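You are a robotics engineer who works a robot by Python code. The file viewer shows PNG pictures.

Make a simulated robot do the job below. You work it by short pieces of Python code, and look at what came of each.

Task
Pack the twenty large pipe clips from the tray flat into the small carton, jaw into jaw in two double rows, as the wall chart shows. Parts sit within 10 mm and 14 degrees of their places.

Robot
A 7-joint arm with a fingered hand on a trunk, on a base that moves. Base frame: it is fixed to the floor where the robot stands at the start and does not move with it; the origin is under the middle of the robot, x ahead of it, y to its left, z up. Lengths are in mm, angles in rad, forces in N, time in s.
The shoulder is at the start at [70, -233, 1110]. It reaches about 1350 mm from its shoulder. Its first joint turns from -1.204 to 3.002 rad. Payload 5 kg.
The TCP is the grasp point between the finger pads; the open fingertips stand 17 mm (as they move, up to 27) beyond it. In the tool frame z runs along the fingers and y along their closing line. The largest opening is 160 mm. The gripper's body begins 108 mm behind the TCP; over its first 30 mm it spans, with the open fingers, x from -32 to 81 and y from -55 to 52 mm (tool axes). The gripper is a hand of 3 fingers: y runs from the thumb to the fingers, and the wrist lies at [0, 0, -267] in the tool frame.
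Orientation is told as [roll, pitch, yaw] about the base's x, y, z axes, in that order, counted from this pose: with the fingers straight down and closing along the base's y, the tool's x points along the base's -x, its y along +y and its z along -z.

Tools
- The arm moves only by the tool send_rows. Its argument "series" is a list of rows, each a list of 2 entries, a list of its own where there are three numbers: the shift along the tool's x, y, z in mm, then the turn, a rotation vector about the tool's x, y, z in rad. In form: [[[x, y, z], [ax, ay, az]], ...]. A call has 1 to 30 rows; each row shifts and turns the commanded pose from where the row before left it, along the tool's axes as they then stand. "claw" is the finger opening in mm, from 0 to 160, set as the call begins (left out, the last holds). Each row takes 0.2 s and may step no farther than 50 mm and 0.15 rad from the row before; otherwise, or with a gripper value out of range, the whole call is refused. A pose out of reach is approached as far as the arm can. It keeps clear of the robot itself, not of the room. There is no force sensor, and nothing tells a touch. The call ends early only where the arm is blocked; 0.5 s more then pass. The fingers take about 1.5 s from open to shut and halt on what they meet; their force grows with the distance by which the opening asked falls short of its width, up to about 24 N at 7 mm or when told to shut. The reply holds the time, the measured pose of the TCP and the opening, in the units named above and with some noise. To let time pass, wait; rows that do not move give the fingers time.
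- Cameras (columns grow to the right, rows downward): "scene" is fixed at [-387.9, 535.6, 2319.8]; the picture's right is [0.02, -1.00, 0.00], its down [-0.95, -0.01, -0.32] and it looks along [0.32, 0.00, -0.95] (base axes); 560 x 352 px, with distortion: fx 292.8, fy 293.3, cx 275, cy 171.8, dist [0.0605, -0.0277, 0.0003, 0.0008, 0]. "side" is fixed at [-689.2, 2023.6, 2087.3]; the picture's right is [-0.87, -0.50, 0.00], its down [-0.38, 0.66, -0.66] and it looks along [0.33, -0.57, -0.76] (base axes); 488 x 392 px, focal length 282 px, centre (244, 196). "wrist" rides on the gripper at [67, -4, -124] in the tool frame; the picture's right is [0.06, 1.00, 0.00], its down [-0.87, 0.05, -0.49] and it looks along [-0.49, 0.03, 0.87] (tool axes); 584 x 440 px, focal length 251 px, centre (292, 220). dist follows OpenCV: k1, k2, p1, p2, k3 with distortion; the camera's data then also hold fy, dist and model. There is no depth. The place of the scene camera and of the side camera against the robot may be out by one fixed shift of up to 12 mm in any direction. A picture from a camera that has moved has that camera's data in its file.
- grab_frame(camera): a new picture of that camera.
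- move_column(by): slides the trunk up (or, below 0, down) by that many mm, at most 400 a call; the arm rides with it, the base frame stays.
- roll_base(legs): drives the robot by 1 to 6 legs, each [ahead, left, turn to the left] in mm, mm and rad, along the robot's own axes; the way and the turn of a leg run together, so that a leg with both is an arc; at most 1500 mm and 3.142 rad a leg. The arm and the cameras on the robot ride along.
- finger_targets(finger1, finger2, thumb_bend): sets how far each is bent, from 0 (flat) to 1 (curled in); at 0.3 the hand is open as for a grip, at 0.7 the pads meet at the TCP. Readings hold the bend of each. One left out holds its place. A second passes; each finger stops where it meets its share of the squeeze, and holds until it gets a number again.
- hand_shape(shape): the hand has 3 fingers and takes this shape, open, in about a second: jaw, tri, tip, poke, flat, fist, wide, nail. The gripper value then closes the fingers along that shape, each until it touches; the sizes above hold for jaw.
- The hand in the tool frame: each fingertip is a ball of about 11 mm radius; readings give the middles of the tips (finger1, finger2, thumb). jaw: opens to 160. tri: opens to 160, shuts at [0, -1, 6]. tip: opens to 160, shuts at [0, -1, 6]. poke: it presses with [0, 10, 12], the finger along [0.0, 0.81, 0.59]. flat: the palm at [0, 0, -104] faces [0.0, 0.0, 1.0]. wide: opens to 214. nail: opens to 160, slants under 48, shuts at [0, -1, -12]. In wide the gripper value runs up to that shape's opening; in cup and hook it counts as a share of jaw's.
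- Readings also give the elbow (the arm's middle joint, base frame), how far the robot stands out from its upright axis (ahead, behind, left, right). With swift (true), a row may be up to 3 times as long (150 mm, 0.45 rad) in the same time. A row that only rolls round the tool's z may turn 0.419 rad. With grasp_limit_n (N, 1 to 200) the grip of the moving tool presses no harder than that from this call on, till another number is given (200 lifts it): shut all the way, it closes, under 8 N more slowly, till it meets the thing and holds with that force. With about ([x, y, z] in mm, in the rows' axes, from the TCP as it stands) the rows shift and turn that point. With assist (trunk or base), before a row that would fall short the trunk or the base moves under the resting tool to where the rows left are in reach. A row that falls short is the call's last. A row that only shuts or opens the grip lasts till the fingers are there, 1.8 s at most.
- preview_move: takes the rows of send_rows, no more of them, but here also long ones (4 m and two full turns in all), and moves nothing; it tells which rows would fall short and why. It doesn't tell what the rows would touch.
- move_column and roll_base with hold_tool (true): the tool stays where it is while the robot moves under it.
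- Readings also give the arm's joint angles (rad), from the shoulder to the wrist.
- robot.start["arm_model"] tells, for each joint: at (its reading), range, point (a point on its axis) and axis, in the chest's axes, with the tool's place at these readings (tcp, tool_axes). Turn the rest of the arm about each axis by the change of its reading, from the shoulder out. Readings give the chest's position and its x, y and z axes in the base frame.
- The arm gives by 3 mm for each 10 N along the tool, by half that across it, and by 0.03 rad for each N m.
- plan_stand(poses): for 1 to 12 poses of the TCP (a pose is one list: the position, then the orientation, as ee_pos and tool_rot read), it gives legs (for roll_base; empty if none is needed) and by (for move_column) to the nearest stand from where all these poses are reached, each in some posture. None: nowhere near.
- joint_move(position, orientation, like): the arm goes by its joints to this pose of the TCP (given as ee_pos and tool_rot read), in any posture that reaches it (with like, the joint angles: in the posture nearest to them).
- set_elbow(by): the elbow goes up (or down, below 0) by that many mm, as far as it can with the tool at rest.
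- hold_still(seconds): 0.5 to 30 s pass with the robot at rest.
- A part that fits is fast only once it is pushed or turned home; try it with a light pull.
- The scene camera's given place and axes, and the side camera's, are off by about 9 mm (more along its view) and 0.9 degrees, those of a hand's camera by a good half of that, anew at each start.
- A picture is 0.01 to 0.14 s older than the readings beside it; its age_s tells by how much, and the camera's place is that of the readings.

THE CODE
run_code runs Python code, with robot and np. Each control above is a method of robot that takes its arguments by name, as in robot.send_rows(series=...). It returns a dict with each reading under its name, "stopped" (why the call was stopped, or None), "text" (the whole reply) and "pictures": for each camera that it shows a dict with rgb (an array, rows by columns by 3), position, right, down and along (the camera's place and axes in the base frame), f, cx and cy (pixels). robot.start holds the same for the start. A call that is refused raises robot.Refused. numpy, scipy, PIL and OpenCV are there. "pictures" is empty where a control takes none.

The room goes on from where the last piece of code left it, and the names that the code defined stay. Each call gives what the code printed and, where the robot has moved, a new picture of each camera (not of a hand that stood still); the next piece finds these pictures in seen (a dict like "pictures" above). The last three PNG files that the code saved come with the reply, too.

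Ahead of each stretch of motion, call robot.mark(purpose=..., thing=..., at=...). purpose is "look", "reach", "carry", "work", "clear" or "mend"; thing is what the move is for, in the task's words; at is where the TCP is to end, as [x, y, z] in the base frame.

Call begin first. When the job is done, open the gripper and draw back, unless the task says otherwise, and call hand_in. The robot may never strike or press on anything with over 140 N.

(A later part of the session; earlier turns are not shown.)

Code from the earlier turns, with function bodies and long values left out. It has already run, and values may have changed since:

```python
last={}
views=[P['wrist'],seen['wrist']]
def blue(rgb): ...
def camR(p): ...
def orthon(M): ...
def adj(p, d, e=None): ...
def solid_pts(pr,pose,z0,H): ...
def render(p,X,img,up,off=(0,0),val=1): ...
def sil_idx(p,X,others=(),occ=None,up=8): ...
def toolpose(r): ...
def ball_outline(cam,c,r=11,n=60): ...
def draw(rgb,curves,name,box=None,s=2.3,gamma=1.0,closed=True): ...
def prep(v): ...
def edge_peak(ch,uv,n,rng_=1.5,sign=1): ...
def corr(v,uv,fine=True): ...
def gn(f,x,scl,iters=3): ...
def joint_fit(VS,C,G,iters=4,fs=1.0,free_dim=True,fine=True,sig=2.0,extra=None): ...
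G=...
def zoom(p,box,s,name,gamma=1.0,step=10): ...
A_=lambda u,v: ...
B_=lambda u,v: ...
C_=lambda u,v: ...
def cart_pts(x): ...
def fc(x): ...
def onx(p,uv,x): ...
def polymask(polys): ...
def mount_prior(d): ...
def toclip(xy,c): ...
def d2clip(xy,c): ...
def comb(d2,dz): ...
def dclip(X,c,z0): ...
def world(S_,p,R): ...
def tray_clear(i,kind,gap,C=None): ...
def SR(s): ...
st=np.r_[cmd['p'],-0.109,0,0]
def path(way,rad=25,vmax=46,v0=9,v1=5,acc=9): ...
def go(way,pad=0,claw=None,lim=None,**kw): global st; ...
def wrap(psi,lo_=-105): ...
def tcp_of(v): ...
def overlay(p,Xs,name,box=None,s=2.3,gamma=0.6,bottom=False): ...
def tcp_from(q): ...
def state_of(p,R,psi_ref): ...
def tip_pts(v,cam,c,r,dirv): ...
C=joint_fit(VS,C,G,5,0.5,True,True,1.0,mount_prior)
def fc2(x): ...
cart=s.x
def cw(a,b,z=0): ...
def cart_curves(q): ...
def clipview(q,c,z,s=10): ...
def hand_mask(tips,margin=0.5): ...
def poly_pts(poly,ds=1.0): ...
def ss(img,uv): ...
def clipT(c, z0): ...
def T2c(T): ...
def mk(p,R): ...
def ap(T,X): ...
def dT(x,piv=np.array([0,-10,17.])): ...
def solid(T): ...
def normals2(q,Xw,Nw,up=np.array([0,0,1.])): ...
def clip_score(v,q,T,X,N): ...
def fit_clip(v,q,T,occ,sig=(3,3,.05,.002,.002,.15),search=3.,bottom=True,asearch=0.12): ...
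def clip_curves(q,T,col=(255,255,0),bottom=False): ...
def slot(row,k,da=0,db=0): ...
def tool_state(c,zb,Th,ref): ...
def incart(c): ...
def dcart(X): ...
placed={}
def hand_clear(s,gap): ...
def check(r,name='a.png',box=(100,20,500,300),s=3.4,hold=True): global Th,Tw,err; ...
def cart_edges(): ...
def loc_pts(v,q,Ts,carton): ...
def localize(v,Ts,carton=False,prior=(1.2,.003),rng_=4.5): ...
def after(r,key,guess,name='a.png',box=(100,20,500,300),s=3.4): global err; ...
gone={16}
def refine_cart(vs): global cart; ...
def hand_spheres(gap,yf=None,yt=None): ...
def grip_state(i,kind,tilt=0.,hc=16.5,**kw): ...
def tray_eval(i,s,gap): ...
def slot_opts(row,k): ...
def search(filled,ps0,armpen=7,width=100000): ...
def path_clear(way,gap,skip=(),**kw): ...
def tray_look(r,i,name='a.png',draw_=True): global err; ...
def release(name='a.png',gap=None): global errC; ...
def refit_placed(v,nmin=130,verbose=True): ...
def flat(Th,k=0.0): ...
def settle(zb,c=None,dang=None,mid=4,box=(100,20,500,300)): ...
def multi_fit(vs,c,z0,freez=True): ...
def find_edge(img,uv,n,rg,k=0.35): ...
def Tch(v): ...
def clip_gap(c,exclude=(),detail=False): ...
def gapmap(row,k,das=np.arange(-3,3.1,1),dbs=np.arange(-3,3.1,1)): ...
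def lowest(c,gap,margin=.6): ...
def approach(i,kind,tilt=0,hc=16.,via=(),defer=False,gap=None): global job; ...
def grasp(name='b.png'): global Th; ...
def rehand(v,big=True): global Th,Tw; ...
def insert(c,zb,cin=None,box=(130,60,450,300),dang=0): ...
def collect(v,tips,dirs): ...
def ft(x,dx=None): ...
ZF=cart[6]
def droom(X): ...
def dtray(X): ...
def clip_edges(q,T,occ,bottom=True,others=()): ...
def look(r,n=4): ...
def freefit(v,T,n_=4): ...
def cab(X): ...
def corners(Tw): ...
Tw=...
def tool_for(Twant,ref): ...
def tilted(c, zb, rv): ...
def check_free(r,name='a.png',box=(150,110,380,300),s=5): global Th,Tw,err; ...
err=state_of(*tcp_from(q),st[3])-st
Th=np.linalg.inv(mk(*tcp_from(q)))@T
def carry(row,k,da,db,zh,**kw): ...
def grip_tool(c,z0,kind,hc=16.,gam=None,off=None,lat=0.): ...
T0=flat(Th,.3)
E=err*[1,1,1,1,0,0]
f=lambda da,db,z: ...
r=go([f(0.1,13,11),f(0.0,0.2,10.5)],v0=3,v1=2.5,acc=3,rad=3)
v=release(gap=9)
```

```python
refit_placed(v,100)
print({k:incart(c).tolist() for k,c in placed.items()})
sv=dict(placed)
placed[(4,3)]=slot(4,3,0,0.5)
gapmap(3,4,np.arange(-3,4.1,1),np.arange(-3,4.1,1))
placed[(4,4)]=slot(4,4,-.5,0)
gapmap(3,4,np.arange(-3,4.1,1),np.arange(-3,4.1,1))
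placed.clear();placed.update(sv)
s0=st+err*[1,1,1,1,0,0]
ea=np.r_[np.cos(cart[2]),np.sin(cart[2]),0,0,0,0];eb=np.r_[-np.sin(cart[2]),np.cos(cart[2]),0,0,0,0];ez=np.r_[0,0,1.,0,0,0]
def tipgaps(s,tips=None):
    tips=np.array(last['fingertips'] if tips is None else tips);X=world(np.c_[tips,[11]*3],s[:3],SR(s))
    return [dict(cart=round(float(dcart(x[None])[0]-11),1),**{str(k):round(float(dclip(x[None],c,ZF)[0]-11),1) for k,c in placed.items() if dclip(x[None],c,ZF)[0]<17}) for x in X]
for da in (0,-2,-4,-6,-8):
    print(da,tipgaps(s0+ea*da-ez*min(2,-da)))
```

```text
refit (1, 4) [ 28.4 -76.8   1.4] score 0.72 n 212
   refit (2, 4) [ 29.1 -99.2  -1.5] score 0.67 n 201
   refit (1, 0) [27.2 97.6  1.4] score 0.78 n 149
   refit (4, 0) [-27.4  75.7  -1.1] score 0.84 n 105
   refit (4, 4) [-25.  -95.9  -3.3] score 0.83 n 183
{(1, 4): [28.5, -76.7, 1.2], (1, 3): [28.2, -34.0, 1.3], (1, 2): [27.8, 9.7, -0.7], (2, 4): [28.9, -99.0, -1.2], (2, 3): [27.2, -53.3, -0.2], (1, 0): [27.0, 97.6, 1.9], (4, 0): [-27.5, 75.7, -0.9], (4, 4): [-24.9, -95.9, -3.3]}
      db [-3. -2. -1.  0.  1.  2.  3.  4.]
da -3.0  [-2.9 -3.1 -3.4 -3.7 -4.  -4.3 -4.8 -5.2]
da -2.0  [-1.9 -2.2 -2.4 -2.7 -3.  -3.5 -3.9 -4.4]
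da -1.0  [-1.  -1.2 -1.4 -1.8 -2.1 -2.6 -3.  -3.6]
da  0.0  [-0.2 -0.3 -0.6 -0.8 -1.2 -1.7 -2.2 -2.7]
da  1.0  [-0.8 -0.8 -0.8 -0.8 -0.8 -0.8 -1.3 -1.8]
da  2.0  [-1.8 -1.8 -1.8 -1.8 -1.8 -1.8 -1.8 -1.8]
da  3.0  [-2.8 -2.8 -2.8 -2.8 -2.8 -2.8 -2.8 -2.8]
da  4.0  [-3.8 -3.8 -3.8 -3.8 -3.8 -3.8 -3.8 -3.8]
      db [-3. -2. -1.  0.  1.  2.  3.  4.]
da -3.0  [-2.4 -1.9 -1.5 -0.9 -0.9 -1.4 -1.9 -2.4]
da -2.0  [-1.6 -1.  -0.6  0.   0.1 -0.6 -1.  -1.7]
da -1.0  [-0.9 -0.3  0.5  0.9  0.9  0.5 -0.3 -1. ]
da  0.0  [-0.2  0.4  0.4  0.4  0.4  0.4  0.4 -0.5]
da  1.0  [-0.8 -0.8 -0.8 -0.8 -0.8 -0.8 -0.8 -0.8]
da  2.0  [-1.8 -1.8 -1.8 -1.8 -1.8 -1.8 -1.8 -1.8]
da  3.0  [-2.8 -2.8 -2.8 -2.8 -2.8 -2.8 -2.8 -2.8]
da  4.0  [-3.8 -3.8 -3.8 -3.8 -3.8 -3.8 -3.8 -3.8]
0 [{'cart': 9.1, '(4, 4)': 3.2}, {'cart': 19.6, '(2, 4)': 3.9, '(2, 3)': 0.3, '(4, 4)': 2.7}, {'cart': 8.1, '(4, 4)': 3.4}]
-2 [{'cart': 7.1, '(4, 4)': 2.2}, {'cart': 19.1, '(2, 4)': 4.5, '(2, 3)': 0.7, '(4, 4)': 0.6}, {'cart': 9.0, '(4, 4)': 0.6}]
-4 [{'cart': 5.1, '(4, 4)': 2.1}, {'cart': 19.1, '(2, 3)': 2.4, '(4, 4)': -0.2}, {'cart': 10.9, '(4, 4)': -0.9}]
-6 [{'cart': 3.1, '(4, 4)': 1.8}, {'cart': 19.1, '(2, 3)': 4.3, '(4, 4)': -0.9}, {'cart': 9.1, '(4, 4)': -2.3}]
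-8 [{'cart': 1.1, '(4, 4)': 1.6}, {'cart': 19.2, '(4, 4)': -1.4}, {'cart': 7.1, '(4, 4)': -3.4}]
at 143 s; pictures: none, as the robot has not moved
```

```python
tips=np.array(last['fingertips'])
X=world(np.c_[tips,[11]*3],s0[:3],SR(s0));print('tips in clip frame',toclip(X[:,:2],placed[(4,4)]).round(1),'z',(X[:,2]-ZF).round(1))
sv=dict(placed);placed[(4,4)]=slot(4,4,-1,-.5)
for dz in (-2,-4):
  for db in (0,-2,-4):
    for da in (-4,-5,-6,-7):
        print(dz,db,da,tipgaps(s0+ea*da+eb*db+ez*dz))
placed.clear();placed.update(sv)
```

```text
tips in clip frame [[-32.4 -12.5]
 [-26.3  15.3]
 [  0.6  -4.6]] z [24.2 25.3 26.2]
-2 0 -4 [{'cart': 5.1, '(4, 4)': 4.9}, {'cart': 19.1, '(2, 3)': 2.4, '(4, 4)': 2.8}, {'cart': 10.9, '(4, 4)': 1.5}]
-2 0 -5 [{'cart': 4.1, '(4, 4)': 4.7}, {'cart': 19.1, '(2, 3)': 3.3, '(4, 4)': 2.3}, {'cart': 10.1, '(4, 4)': 0.7}]
-2 0 -6 [{'cart': 3.1, '(4, 4)': 4.6}, {'cart': 19.1, '(2, 3)': 4.3, '(4, 4)': 1.8}, {'cart': 9.1, '(4, 4)': -0.1}]
-2 0 -7 [{'cart': 2.1, '(4, 4)': 4.6}, {'cart': 19.2, '(2, 3)': 5.2, '(4, 4)': 1.4}, {'cart': 8.1, '(4, 4)': -0.9}]
-2 -2 -4 [{'cart': 5.1, '(4, 4)': 3.0}, {'cart': 17.1, '(2, 4)': 5.3, '(2, 3)': 2.4, '(4, 4)': 1.2}, {'cart': 10.6, '(4, 4)': 1.7}]
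-2 -2 -5 [{'cart': 4.1, '(4, 4)': 2.9}, {'cart': 17.1, '(2, 3)': 3.3, '(4, 4)': 0.8}, {'cart': 10.1, '(4, 4)': 0.9}]
-2 -2 -6 [{'cart': 3.1, '(4, 4)': 2.8}, {'cart': 17.2, '(2, 3)': 4.2, '(4, 4)': 0.3}, {'cart': 9.1, '(4, 4)': 0.1}]
-2 -2 -7 [{'cart': 2.1, '(4, 4)': 2.7}, {'cart': 17.2, '(2, 3)': 5.2, '(4, 4)': -0.1}, {'cart': 8.1, '(4, 4)': -0.7}]
-2 -4 -4 [{'cart': 5.1, '(4, 4)': 1.1}, {'cart': 15.2, '(2, 4)': 4.8, '(2, 3)': 2.4, '(4, 4)': -0.3}, {'cart': 8.6, '(4, 4)': 1.1}]
-2 -4 -5 [{'cart': 4.1, '(4, 4)': 1.0}, {'cart': 15.2, '(2, 4)': 5.7, '(2, 3)': 3.3, '(4, 4)': -0.7}, {'cart': 8.6, '(4, 4)': 0.4}]
-2 -4 -6 [{'cart': 3.1, '(4, 4)': 0.9}, {'cart': 15.2, '(2, 3)': 4.3, '(4, 4)': -1.1}, {'cart': 8.6, '(4, 4)': -0.3}]
-2 -4 -7 [{'cart': 2.1, '(4, 4)': 0.9}, {'cart': 15.3, '(2, 3)': 5.2, '(4, 4)': -1.5}, {'cart': 8.1, '(4, 4)': -1.0}]
-4 0 -4 [{'cart': 5.1, '(4, 4)': 4.4}, {'cart': 18.7, '(2, 4)': 5.5, '(2, 3)': 1.7, '(4, 4)': 2.0}, {'cart': 10.3, '(4, 4)': 0.5}]
-4 0 -5 [{'cart': 4.1, '(4, 4)': 4.3}, {'cart': 18.7, '(2, 3)': 2.6, '(4, 4)': 1.5}, {'cart': 10.1, '(4, 4)': -0.4}]
-4 0 -6 [{'cart': 3.1, '(4, 4)': 4.2}, {'cart': 18.8, '(2, 3)': 3.6, '(4, 4)': 1.0}, {'cart': 9.1, '(4, 4)': -1.2}]
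-4 0 -7 [{'cart': 2.1, '(4, 4)': 4.1}, {'cart': 18.8, '(2, 3)': 4.6, '(4, 4)': 0.5}, {'cart': 8.1, '(4, 4)': -2.1}]
-4 -2 -4 [{'cart': 5.1, '(4, 4)': 2.4}, {'cart': 16.8, '(2, 4)': 4.7, '(2, 3)': 1.7, '(4, 4)': 0.3}, {'cart': 10.1, '(4, 4)': 0.8}]
-4 -2 -5 [{'cart': 4.1, '(4, 4)': 2.3}, {'cart': 16.8, '(2, 4)': 5.6, '(2, 3)': 2.6, '(4, 4)': -0.1}, {'cart': 10.1, '(4, 4)': -0.1}]
-4 -2 -6 [{'cart': 3.1, '(4, 4)': 2.2}, {'cart': 16.8, '(2, 3)': 3.6, '(4, 4)': -0.6}, {'cart': 9.1, '(4, 4)': -1.0}]
-4 -2 -7 [{'cart': 2.1, '(4, 4)': 2.2}, {'cart': 16.8, '(2, 3)': 4.6, '(4, 4)': -1.1}, {'cart': 8.1, '(4, 4)': -1.9}]
-4 -4 -4 [{'cart': 5.1, '(4, 4)': 0.5}, {'cart': 14.8, '(2, 4)': 4.2, '(2, 3)': 1.7, '(4, 4)': -1.2}, {'cart': 8.6, '(4, 4)': 0.1}]
-4 -4 -5 [{'cart': 4.1, '(4, 4)': 0.4}, {'cart': 14.8, '(2, 4)': 5.1, '(2, 3)': 2.7, '(4, 4)': -1.7}, {'cart': 8.6, '(4, 4)': -0.7}]
-4 -4 -6 [{'cart': 3.1, '(4, 4)': 0.3}, {'cart': 14.8, '(2, 3)': 3.6, '(4, 4)': -2.1}, {'cart': 8.6, '(4, 4)': -1.4}]
-4 -4 -7 [{'cart': 2.1, '(4, 4)': 0.2}, {'cart': 14.9, '(2, 3)': 4.6, '(4, 4)': -2.6}, {'cart': 8.1, '(4, 4)': -2.2}]
at 143 s; pictures: none, as the robot has not moved
```

```python
s=st+ea*-5.8+eb*-1.8+ez*-3
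robot.mark(purpose='work',thing='pipe clip',at=s[:3].tolist())
r=go([st+ea*-2.5+ez*-2.2,s],v0=3,v1=2,acc=3,rad=2)
placed.pop((4,4));v=after(r,(4,4),slot(4,4,-.5,0))
```

```text
t 143.2 pos [540.1, -444.4, 793.3] err [ 1.  -1.5 -1.4] [-0.002 -0.004  0.007] gap 7.9 stop None
   tips [[14.3, 15.0, 7.4], [-15.2, 15.0, 6.8], [0.0, -15.8, 5.3]] q [1.37, 1.48, -1.8, 1.43, -1.13, 0.04, 0.32] elbow clr 135
   free fit: z 0.3 tilt [0.009 0.025] score 0.79
   placed (4, 4) [-28.6 -97.7  -1.8] score 0.81 n 128
at 143 s; pictures: scene, wrist, side, a.png
```

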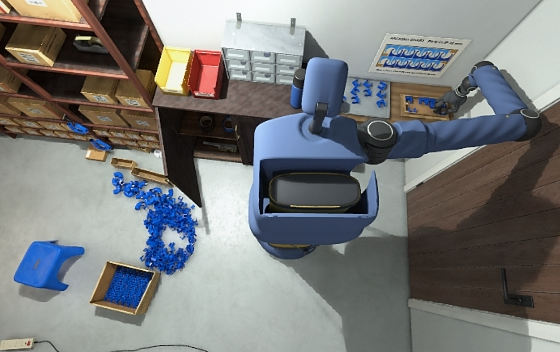

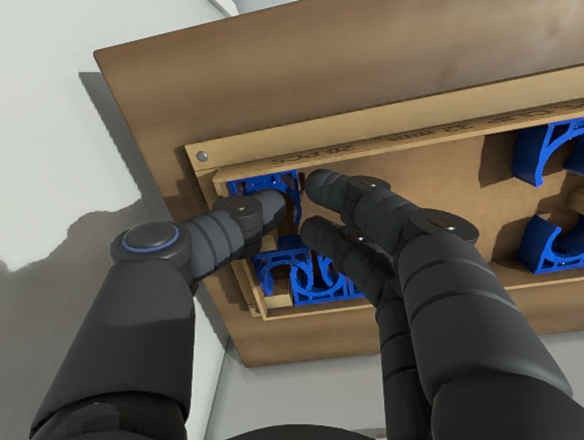

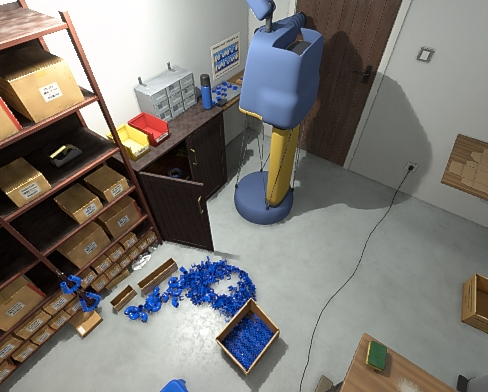

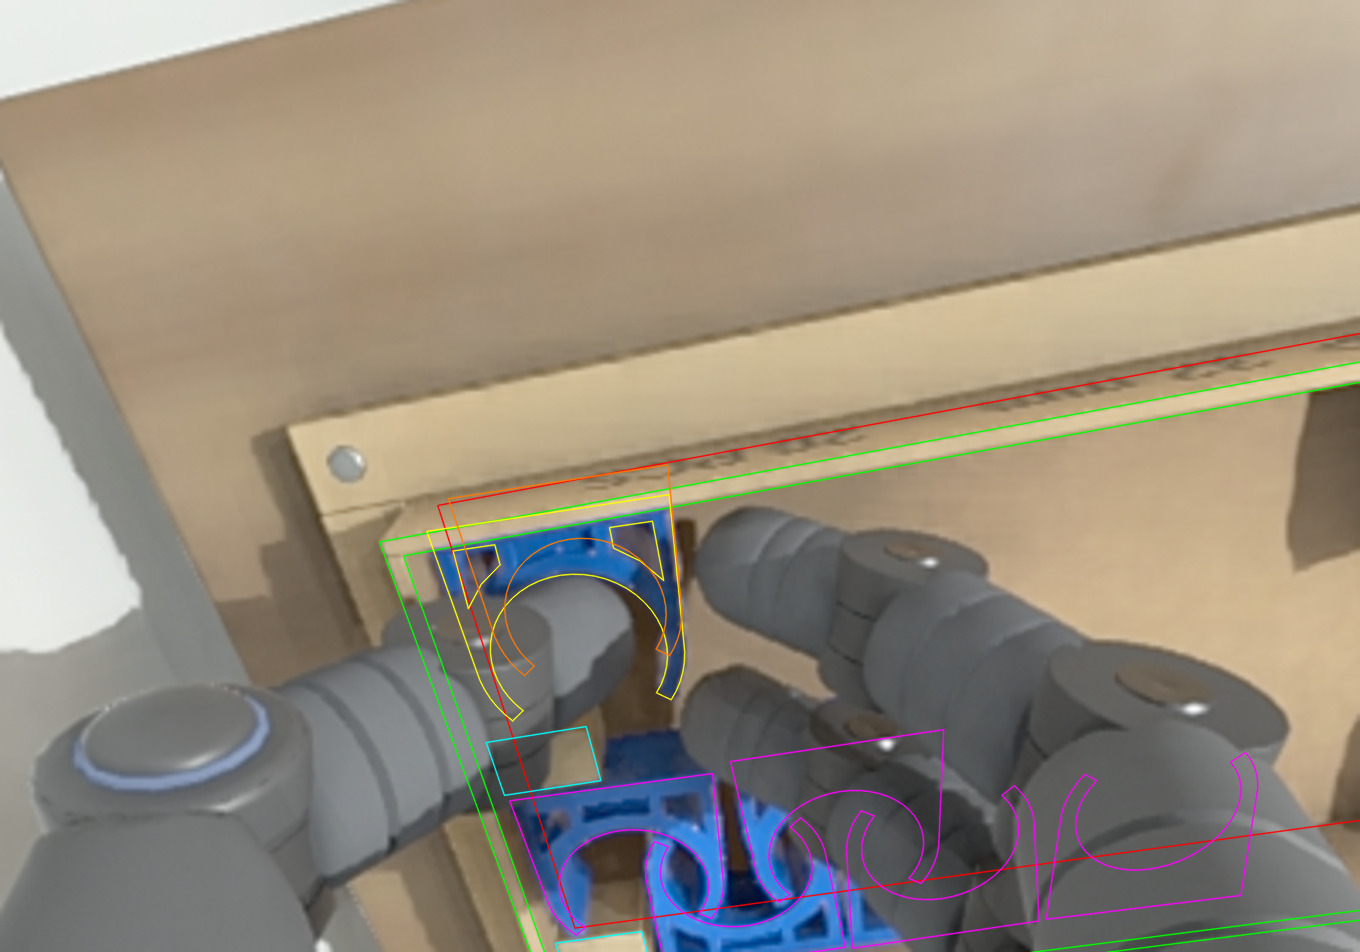

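```python
approach(14,1,0,17.)
```

```text
path {'room': 26.8, 'cart': 3.1, 'clip': 36.8} 14 goal [589.22 -96.81 787.47   0.56   0.     0.  ]
t 146.5 pos [590.2, -95.4, 806.7] err [ 1.   1.4 -0.8] [ 0.    -0.002  0.005] gap 7.9 stop None
   tips [[14.3, 15.0, 7.4], [-15.2, 15.0, 6.8], [0.0, -15.8, 5.3]] q [1.45, 1.26, -1.86, 1.94, -1.2, -0.18, 0.1] elbow clr 182
   loc e [ 1.634  0.008 -0.32  -0.002  0.001 -0.001] rms 0.41 nw 427 err [ 0.626  0.258 -0.786  0.002 -0.005 -0.002] | clip 14 moved [-0.5  0.1] -0.9 score 0.38 n 159
at 146 s; pictures: scene, wrist, side, a.png
```

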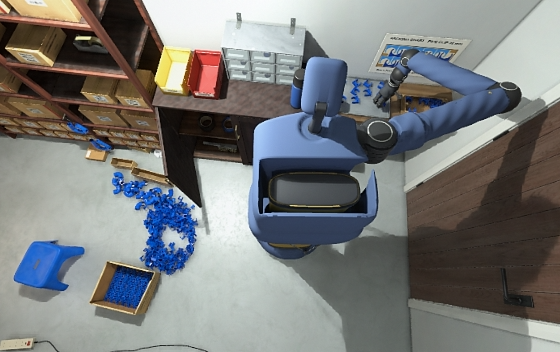

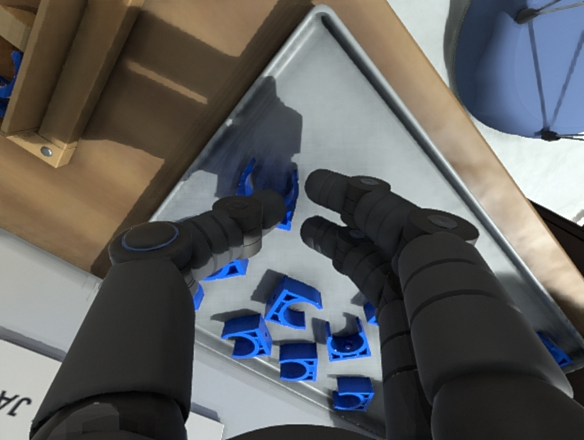

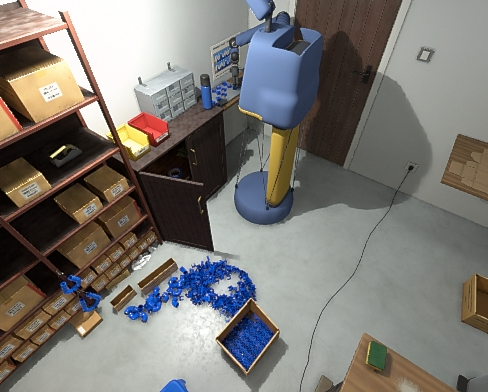

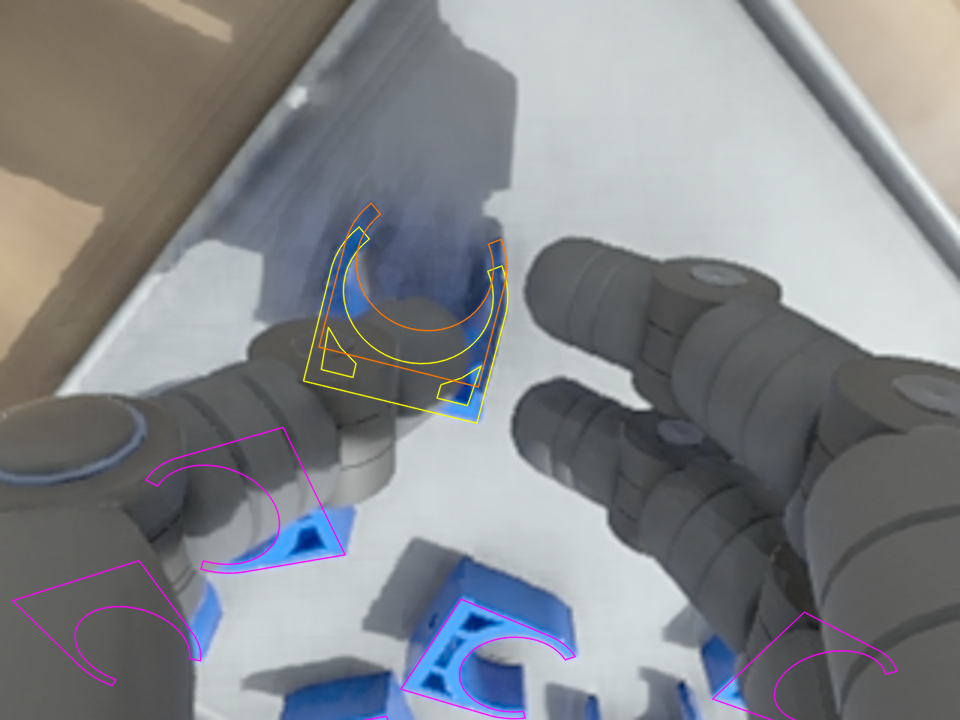

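```python
g=grip_state(14,1,0,17.);X=world(np.c_[np.array(last['fingertips']),[11]*3],g[:3],SR(g));print((dclip(X,C[14],G['z0'])-11).round(1))
grasp()
```

```text
[3.3 3.7 1.7]
clear [137.4, 24.5, {}]
t 147.4 pos [587.9, -96.0, 787.3] err [-0.4  0.9 -1. ] [ 0.003 -0.001  0.007] gap 7.9 stop None
   tips [[14.3, 15.0, 7.4], [-15.2, 15.0, 6.8], [0.0, -15.8, 5.3]] q [1.42, 1.25, -1.87, 1.92, -1.17, -0.2, 0.1] elbow clr 180
t 148.3 pos [587.9, -96.0, 787.7] err [-0.4  0.9 -0.6] [ 0.003 -0.001  0.007] gap 0.0 stop None
   tips [[15.1, 9.3, 5.7], [-15.1, 10.5, 5.6], [-0.5, -11.4, 5.4]] q [1.42, 1.25, -1.87, 1.92, -1.17, -0.2, 0.1] elbow clr 181
   in hand [  2.  -16.4  23.2] ang 12.6 tilt [ 0.002 -0.001] score 0.43 n 104 moved [ 0.6 -0.3]
at 148 s; pictures: scene, wrist, side, b.png
```

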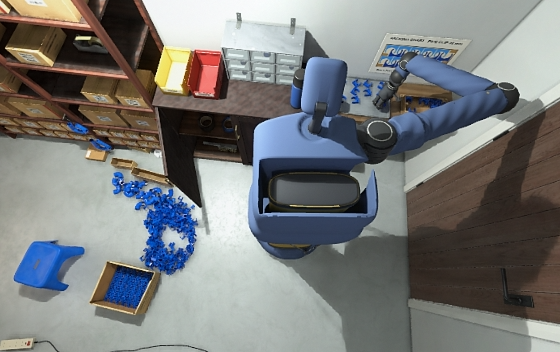

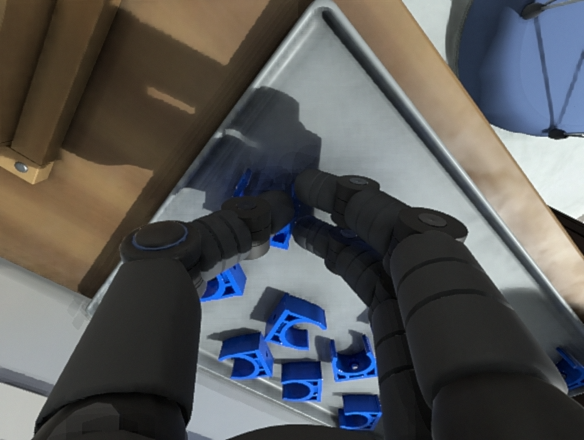

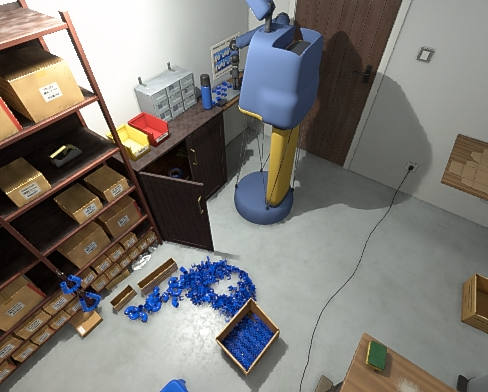

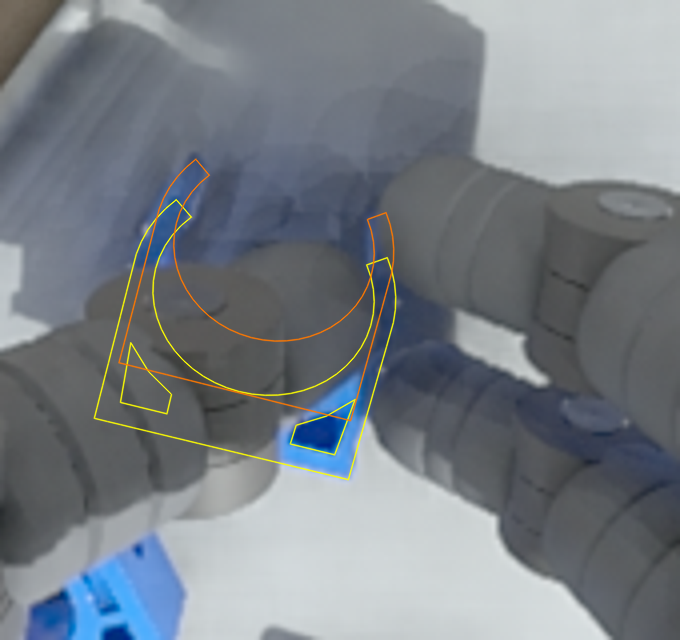

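```python
carry(1,1,-3.5,-0.3,23.5);rehand(views[-1]);refit_placed(views[-1])
```

```text
hover gaps {'cart': 4.5, (1, 2): 3.3, (1, 0): 3.7, (4, 0): 29.3}
path {'room': 96.7, 'cart': 99.0, 'clip': 35.3} 11 hover [ 609.1  -296.73  812.49    0.11   -0.      0.  ] {'room': np.float64(96.6), 'cart': np.float64(15.5), 'clips': np.float64(12.3)}
t 151.0 pos [610.3, -297.2, 811.6] err [ 1.2 -0.5 -0.9] [-0.001 -0.002  0.005] gap 0.0 stop None
   tips [[15.1, 9.3, 5.7], [-15.1, 10.5, 5.6], [-0.4, -11.6, 4.1]] q [1.45, 1.37, -1.82, 1.62, -1.2, -0.05, 0.13] elbow clr 152
   loc e [-0.998  0.748  0.873  0.001  0.001  0.004] rms 0.29 nw 673 err [-0.112  0.047  0.106  0.007  0.    -0.   ]
   held [23.1 54.2 -1.5] z 23.9 in hand [  1.9 -16.3  23.4] tilt [0.001 0.003] score 0.48 n 106
   held [23.1 54.3 -1.9] z 23.8 in hand [  1.9 -16.3  23.5] ang 14.6 tilt [-0.003  0.007] score 0.47
   refit (1, 4) [ 28.4 -76.2  -0.1] score 0.69 n 257
   refit (1, 3) [ 28.3 -33.8   0. ] score 0.71 n 257
   refit (1, 2) [27.6  9.7 -1.1] score 0.72 n 221
   refit (2, 4) [ 28.7 -99.   -1.2] score 0.59 n 133
   refit (2, 3) [ 27.5 -53.1   1. ] score 0.65 n 257
   refit (4, 0) [-27.5  75.8  -1. ] score 0.90 n 246
at 151 s; pictures: scene, wrist, side, a.png
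```

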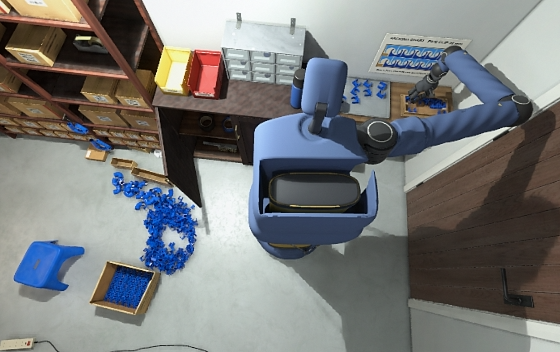

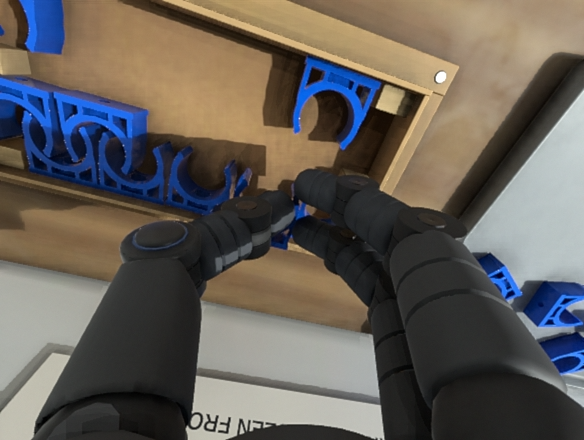

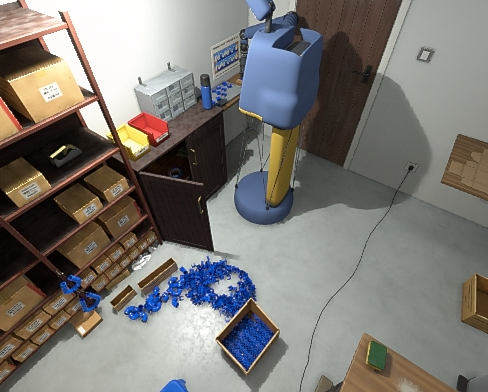

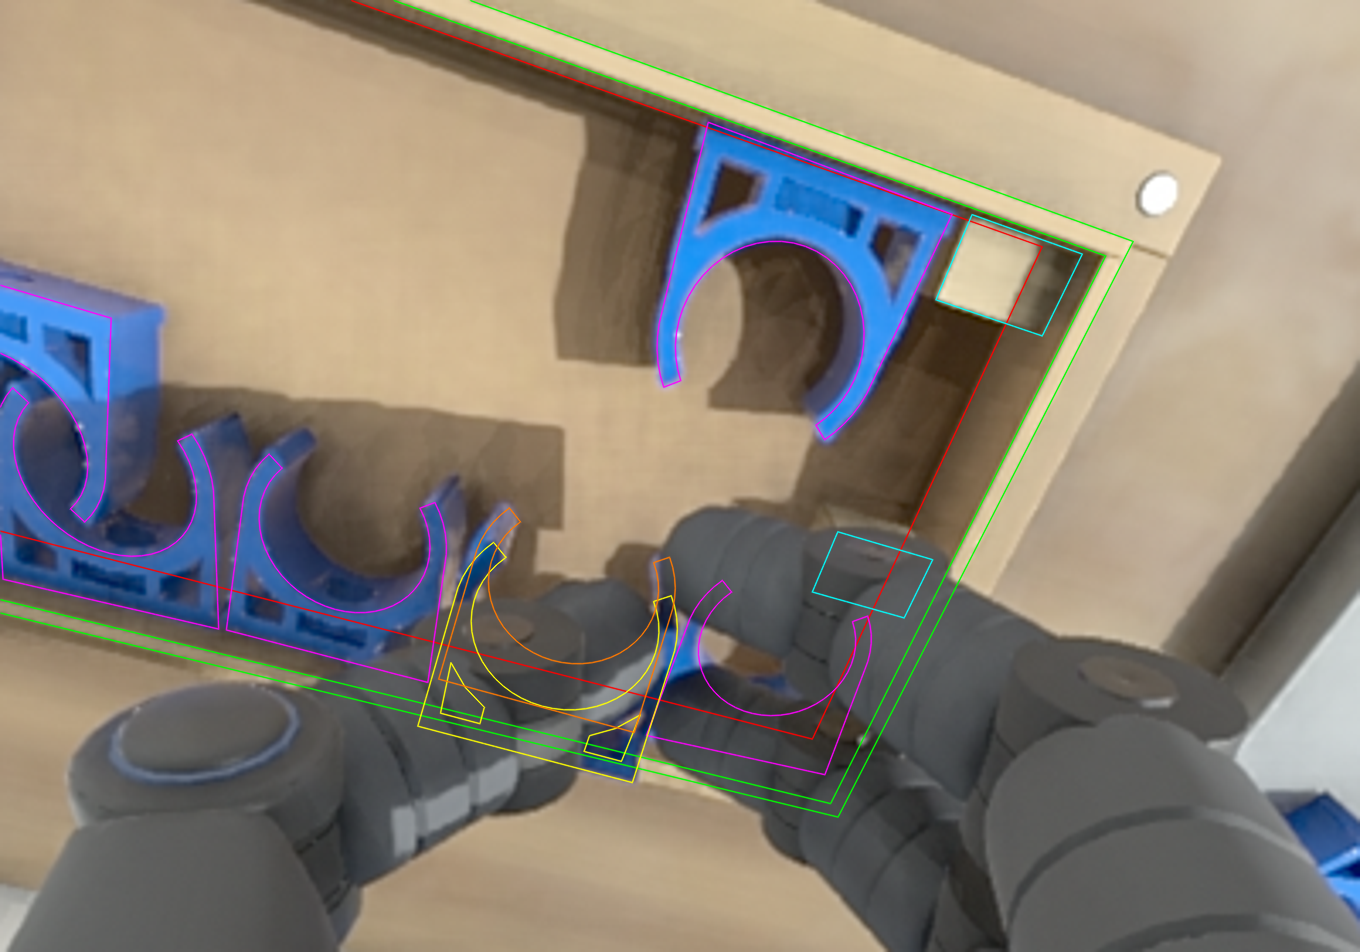

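```python
c=slot(1,1,0.7,-.4);zl=lowest(c,1,.8);print(zl,lowest(c,6,.3),lowest(c,9,.3))
print(insert(c,max(zl,11.8),slot(1,1,-2.5,-.4)))
```

```text
11.800000000000002 11.050000000000002 10.800000000000002
   final clear {'room': 92.6, 'cart': 8.2, 'clips': 0.9} {'room': 92.6, 'cart': 9.3, 'clips': 1.4} {'cart': 3.5, (1, 2): 3.2, (1, 0): 3.7, (4, 0): 30.3} {'cart': 0.3, (1, 2): 3.2, (1, 0): 3.8, (4, 0): 33.3}
t 152.2 pos [615.4, -297.0, 799.5] err [ 2.1  1.1 -1.1] [ 0.    -0.007  0.006] gap 0.0 stop None
   tips [[15.1, 9.3, 5.7], [-15.1, 10.5, 5.6], [-0.4, -11.6, 4.1]] q [1.48, 1.36, -1.88, 1.6, -1.16, -0.04, 0.09] elbow clr 156
   loc e [-0.542  0.548 -0.153  0.001  0.002  0.001] rms 0.30 nw 632 err [ 0.396  0.453  0.164  0.008  0.    -0.005]
   held [28.7 54.3 -0.3] z 12.0 in hand [  1.7 -16.   23.4] tilt [0.002 0.008] score 0.57 n 104
   gaps {'cart': -0.5, (1, 2): 3.7, (1, 0): 3.2, (4, 0): 34.3}
(np.float64(0.962154374406847), np.float64(0.16809563996168642))
at 152 s; pictures: scene, wrist, side, a.png
```

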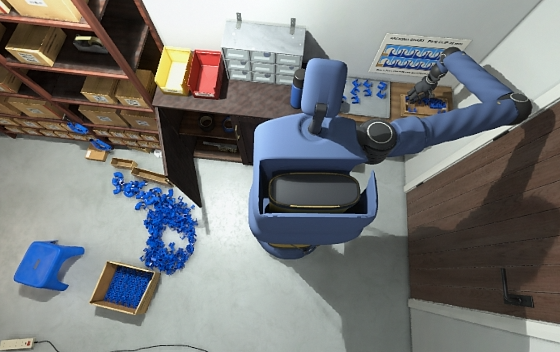

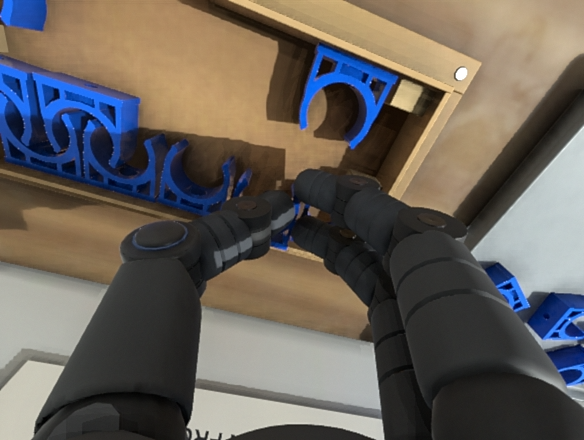

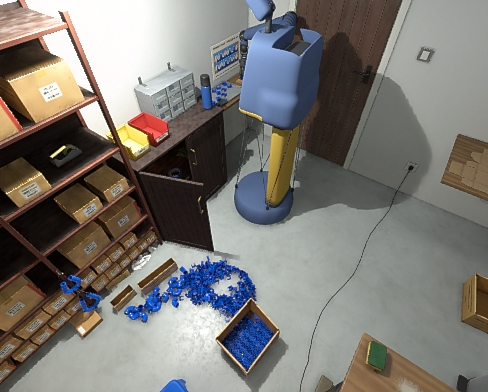

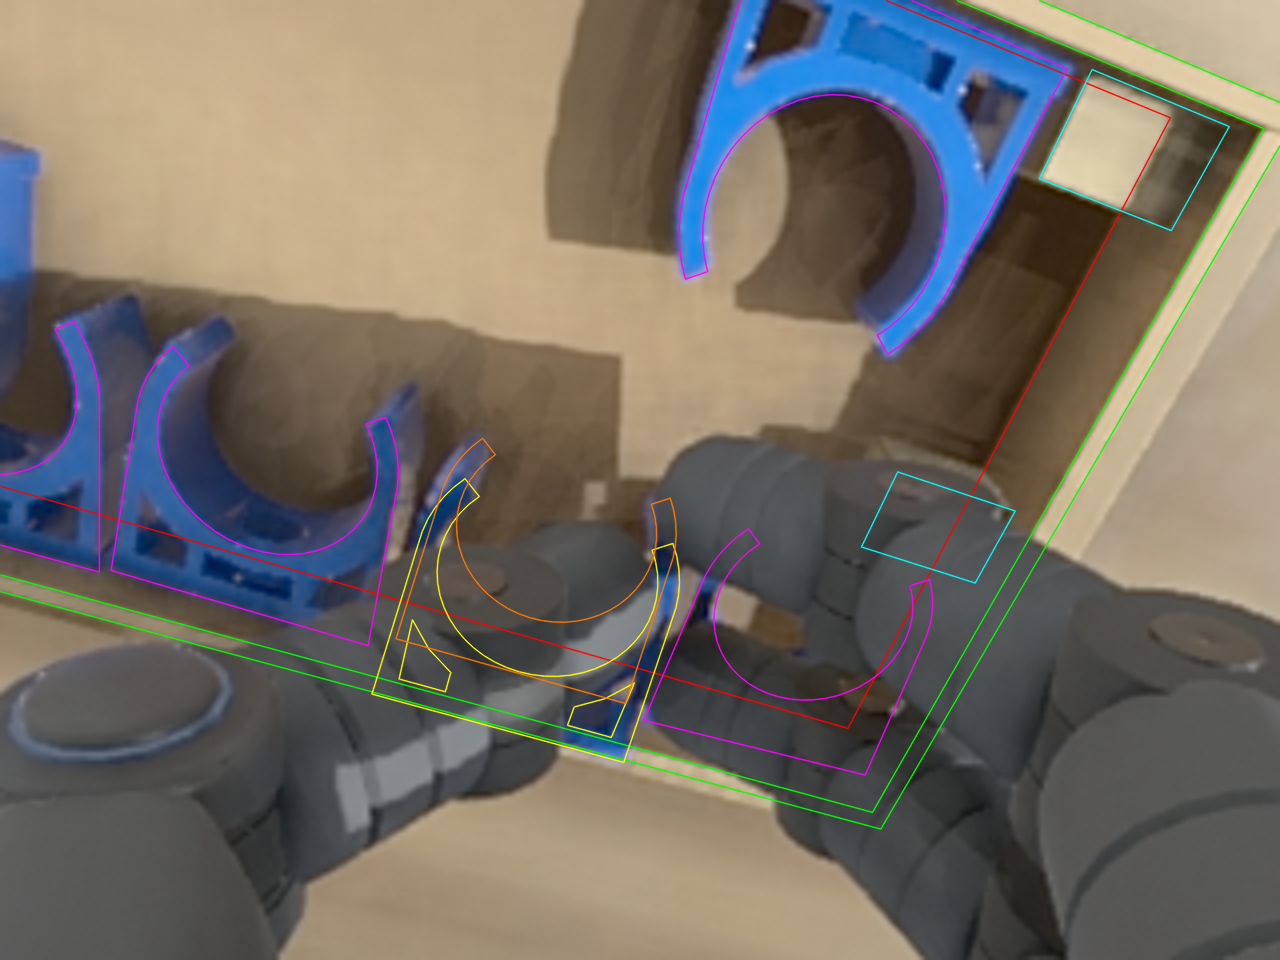

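```python
v=release(gap=10)
```

```text
t 153.4 pos [615.5, -297.1, 799.4] err [ 2.2  1.  -1.2] [ 0.    -0.007  0.006] gap 8.4 stop None
   tips [[14.6, 13.3, 5.8], [-14.0, 14.1, 6.5], [-0.1, -16.3, 5.6]] q [1.48, 1.36, -1.88, 1.6, -1.16, -0.04, 0.09] elbow clr 156
   free fit: z 0.2 tilt [ 0.016 -0.014] score 0.74
   placed (1, 1) [25.5 55.1 -1.1] score 0.74 n 157
at 153 s; pictures: scene, wrist, side, a.png
```

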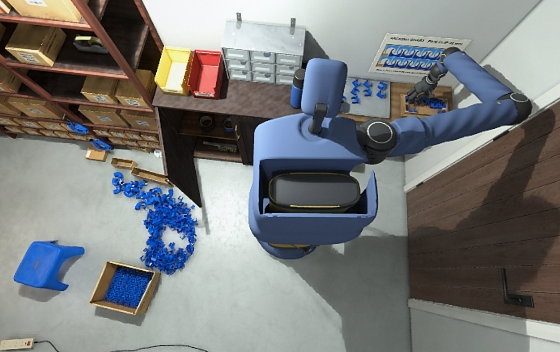

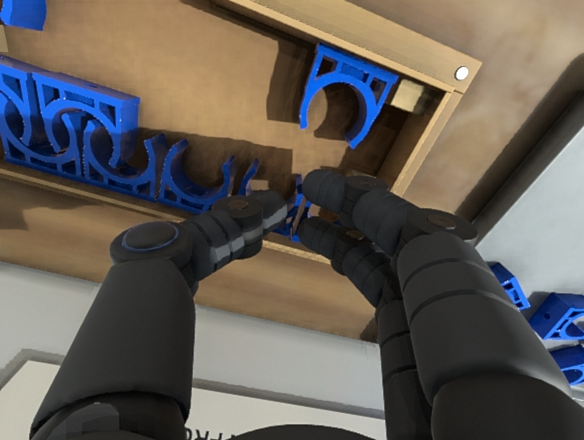

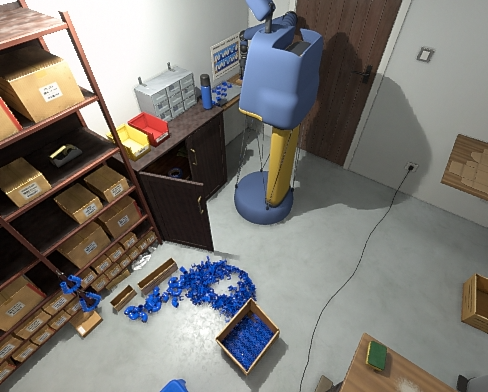

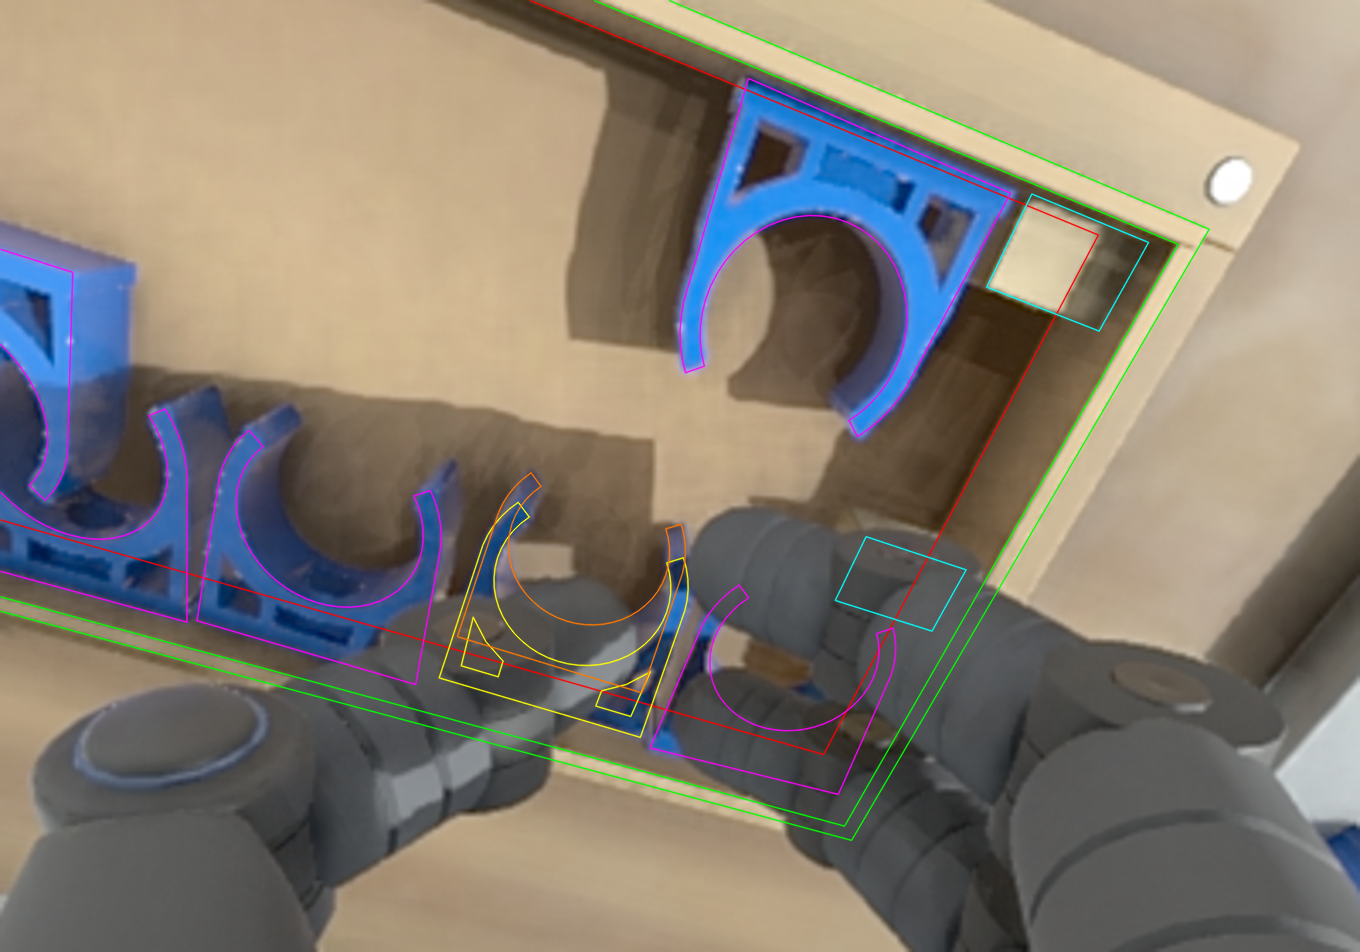

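```python
def tr(i,kind,tilt,hc,gap=None):
    gap=gap or (10 if kind else 18)
    g=grip_state(i,kind,tilt,hc);a,b,d=tray_eval(i,g,gap)
    print(i,kind,'tilt',tilt,'hc',hc,'psi %.0f'%np.degrees(g[3]),'room %.1f tray %.1f'%(a,b),{j:round(float(x),1) for j,x in d.items() if x<6 and j not in gone})
for i,k,t in[(1,0,0),(1,0,4),(1,0,6),(8,-1,0),(3,0,8),(3,0,12),(9,0,0),(4,-1,0),(4,-1,8),(12,-1,0),(15,0,0),(7,0,0),(11,0,0),(2,0,0),(2,0,4),(10,-1,0)]:
    tr(i,k,t,17.)
print({k:incart(c).tolist() for k,c in placed.items()})
```

```text
1 0 tilt 0 hc 17.0 psi 32 room -3.1 tray 10.2 {}
1 0 tilt 4 hc 17.0 psi 32 room 4.8 tray 10.5 {}
1 0 tilt 6 hc 17.0 psi 32 room 7.1 tray 10.7 {}
8 -1 tilt 0 hc 17.0 psi 88 room 56.8 tray 70.8 {}
3 0 tilt 8 hc 17.0 psi 49 room 1.4 tray 9.8 {8: -6.0}
3 0 tilt 12 hc 17.0 psi 49 room 6.3 tray 10.5 {8: -7.4}
9 0 tilt 0 hc 17.0 psi 51 room 57.1 tray 24.5 {}
4 -1 tilt 0 hc 17.0 psi 46 room 0.9 tray 17.4 {9: -5.5}
4 -1 tilt 8 hc 17.0 psi 46 room 10.3 tray 18.9 {9: -6.5}
12 -1 tilt 0 hc 17.0 psi 86 room 116.0 tray 38.0 {}
15 0 tilt 0 hc 17.0 psi -8 room 11.1 tray 2.4 {}
7 0 tilt 0 hc 17.0 psi -40 room 44.0 tray 41.5 {}
11 0 tilt 0 hc 17.0 psi -40 room 103.0 tray 75.8 {}
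2 0 tilt 0 hc 17.0 psi 36 room -0.5 tray 12.7 {7: -9.7}
2 0 tilt 4 hc 17.0 psi 36 room 5.6 tray 13.2 {7: -9.6}
10 -1 tilt 0 hc 17.0 psi 75 room 47.4 tray 17.1 {15: -6.9}
{(1, 4): [28.4, -76.3, 0.2], (1, 3): [28.3, -33.9, 0.3], (1, 2): [27.7, 9.7, -1.0], (2, 4): [28.8, -99.0, -1.2], (2, 3): [27.5, -53.1, 0.7], (1, 0): [27.0, 97.6, 1.9], (4, 0): [-27.5, 75.7, -0.9], (4, 4): [-28.6, -97.7, -1.8], (1, 1): [25.5, 55.1, -1.1]}
at 153 s; pictures: none, as the robot has not moved
```

```python
approach(1,0,6,17.)
```

```text
path {'room': 11.1, 'cart': 12.0, 'clip': 49.3} 16 goal [753.64 126.05 787.44   0.56  -0.01  -0.1 ]
t 157.0 pos [748.3, 127.6, 809.3] err [-1.4  1.1  0.1] [ 0.003 -0.003  0.004] gap 17.9 stop None
   tips [[14.7, 19.3, 6.0], [-15.8, 20.6, 6.2], [0.4, -21.1, 5.3]] q [1.45, 0.82, -1.82, 1.79, -1.21, -0.25, 0.38] elbow clr 337
   loc e [ 0.304 -1.574 -0.658 -0.001  0.    -0.   ] rms 0.36 nw 197 err [-0.843  0.236  0.393  0.003  0.001 -0.003] | clip 1 moved [-0.5  0. ] -1.1 score 0.46 n 246
at 157 s; pictures: scene, wrist, side, a.png
```

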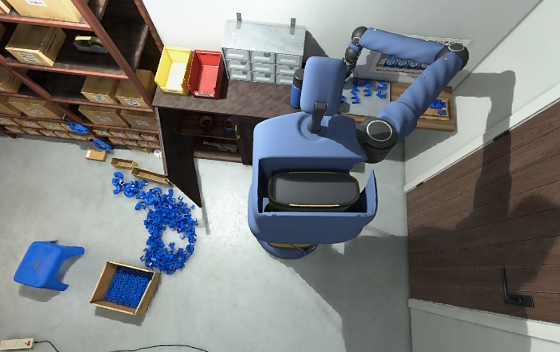

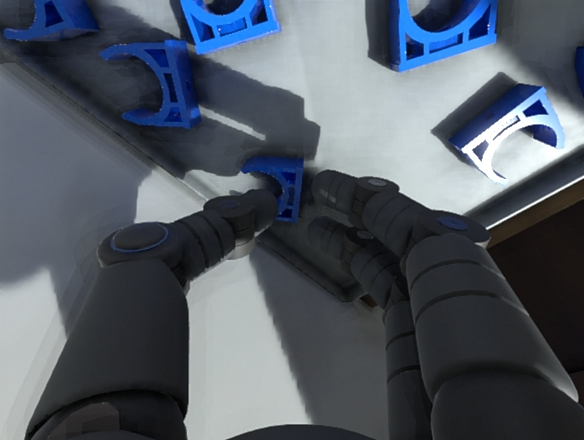

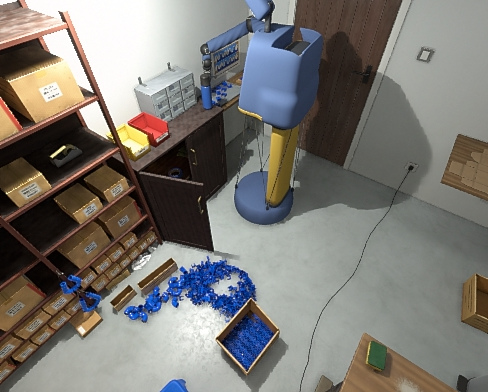

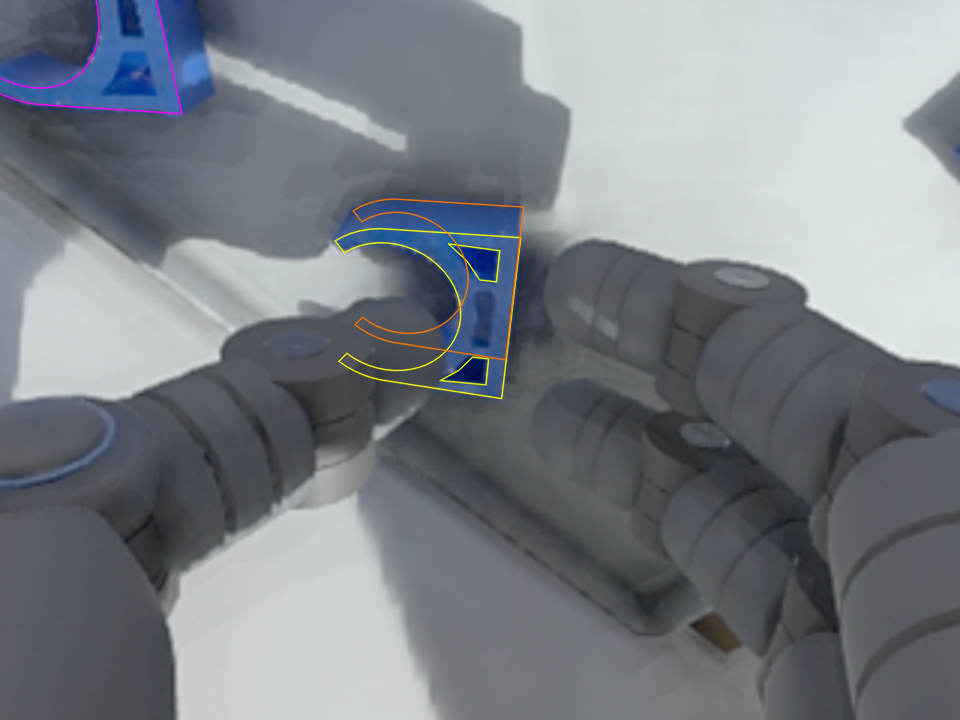

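```python
def tipz(i):
    g=grip_state(i,job['kind'],job['tilt'],job['hc']);X=world(np.c_[np.array([[15,15.5,6],[-15,15.5,6],[0,-15.5,5.3]]),[11]*3],g[:3],SR(g));return (X[:,2]-G['z0']).round(1)
print(tipz(1));job['hc']=16.3;print(tipz(1))
grasp()
```

```text
[15.  17.5 18.9]
[14.3 16.8 18.2]
clear [8.1, 11.0, {}]
t 158.0 pos [753.8, 128.0, 786.2] err [-0.6  1.9 -0.1] [ 0.002 -0.003  0.008] gap 17.9 stop None
   tips [[14.7, 19.3, 6.0], [-15.8, 20.6, 6.2], [0.4, -21.1, 5.3]] q [1.42, 0.81, -1.82, 1.75, -1.18, -0.26, 0.38] elbow clr 343
t 159.3 pos [753.7, 127.8, 786.1] err [-0.7  1.7 -0.2] [ 0.002 -0.003  0.008] gap 7.0 stop None
   tips [[14.5, 13.9, 6.9], [-14.9, 14.1, 7.0], [0.4, -14.0, 4.7]] q [1.42, 0.81, -1.82, 1.75, -1.18, -0.26, 0.38] elbow clr 343
   in hand [  1.9 -20.5  22.5] ang -90.3 tilt [-0.087 -0.065] score 0.36 n 188 moved [ 0.3 -0.7]
at 159 s; pictures: scene, wrist, side, b.png
```

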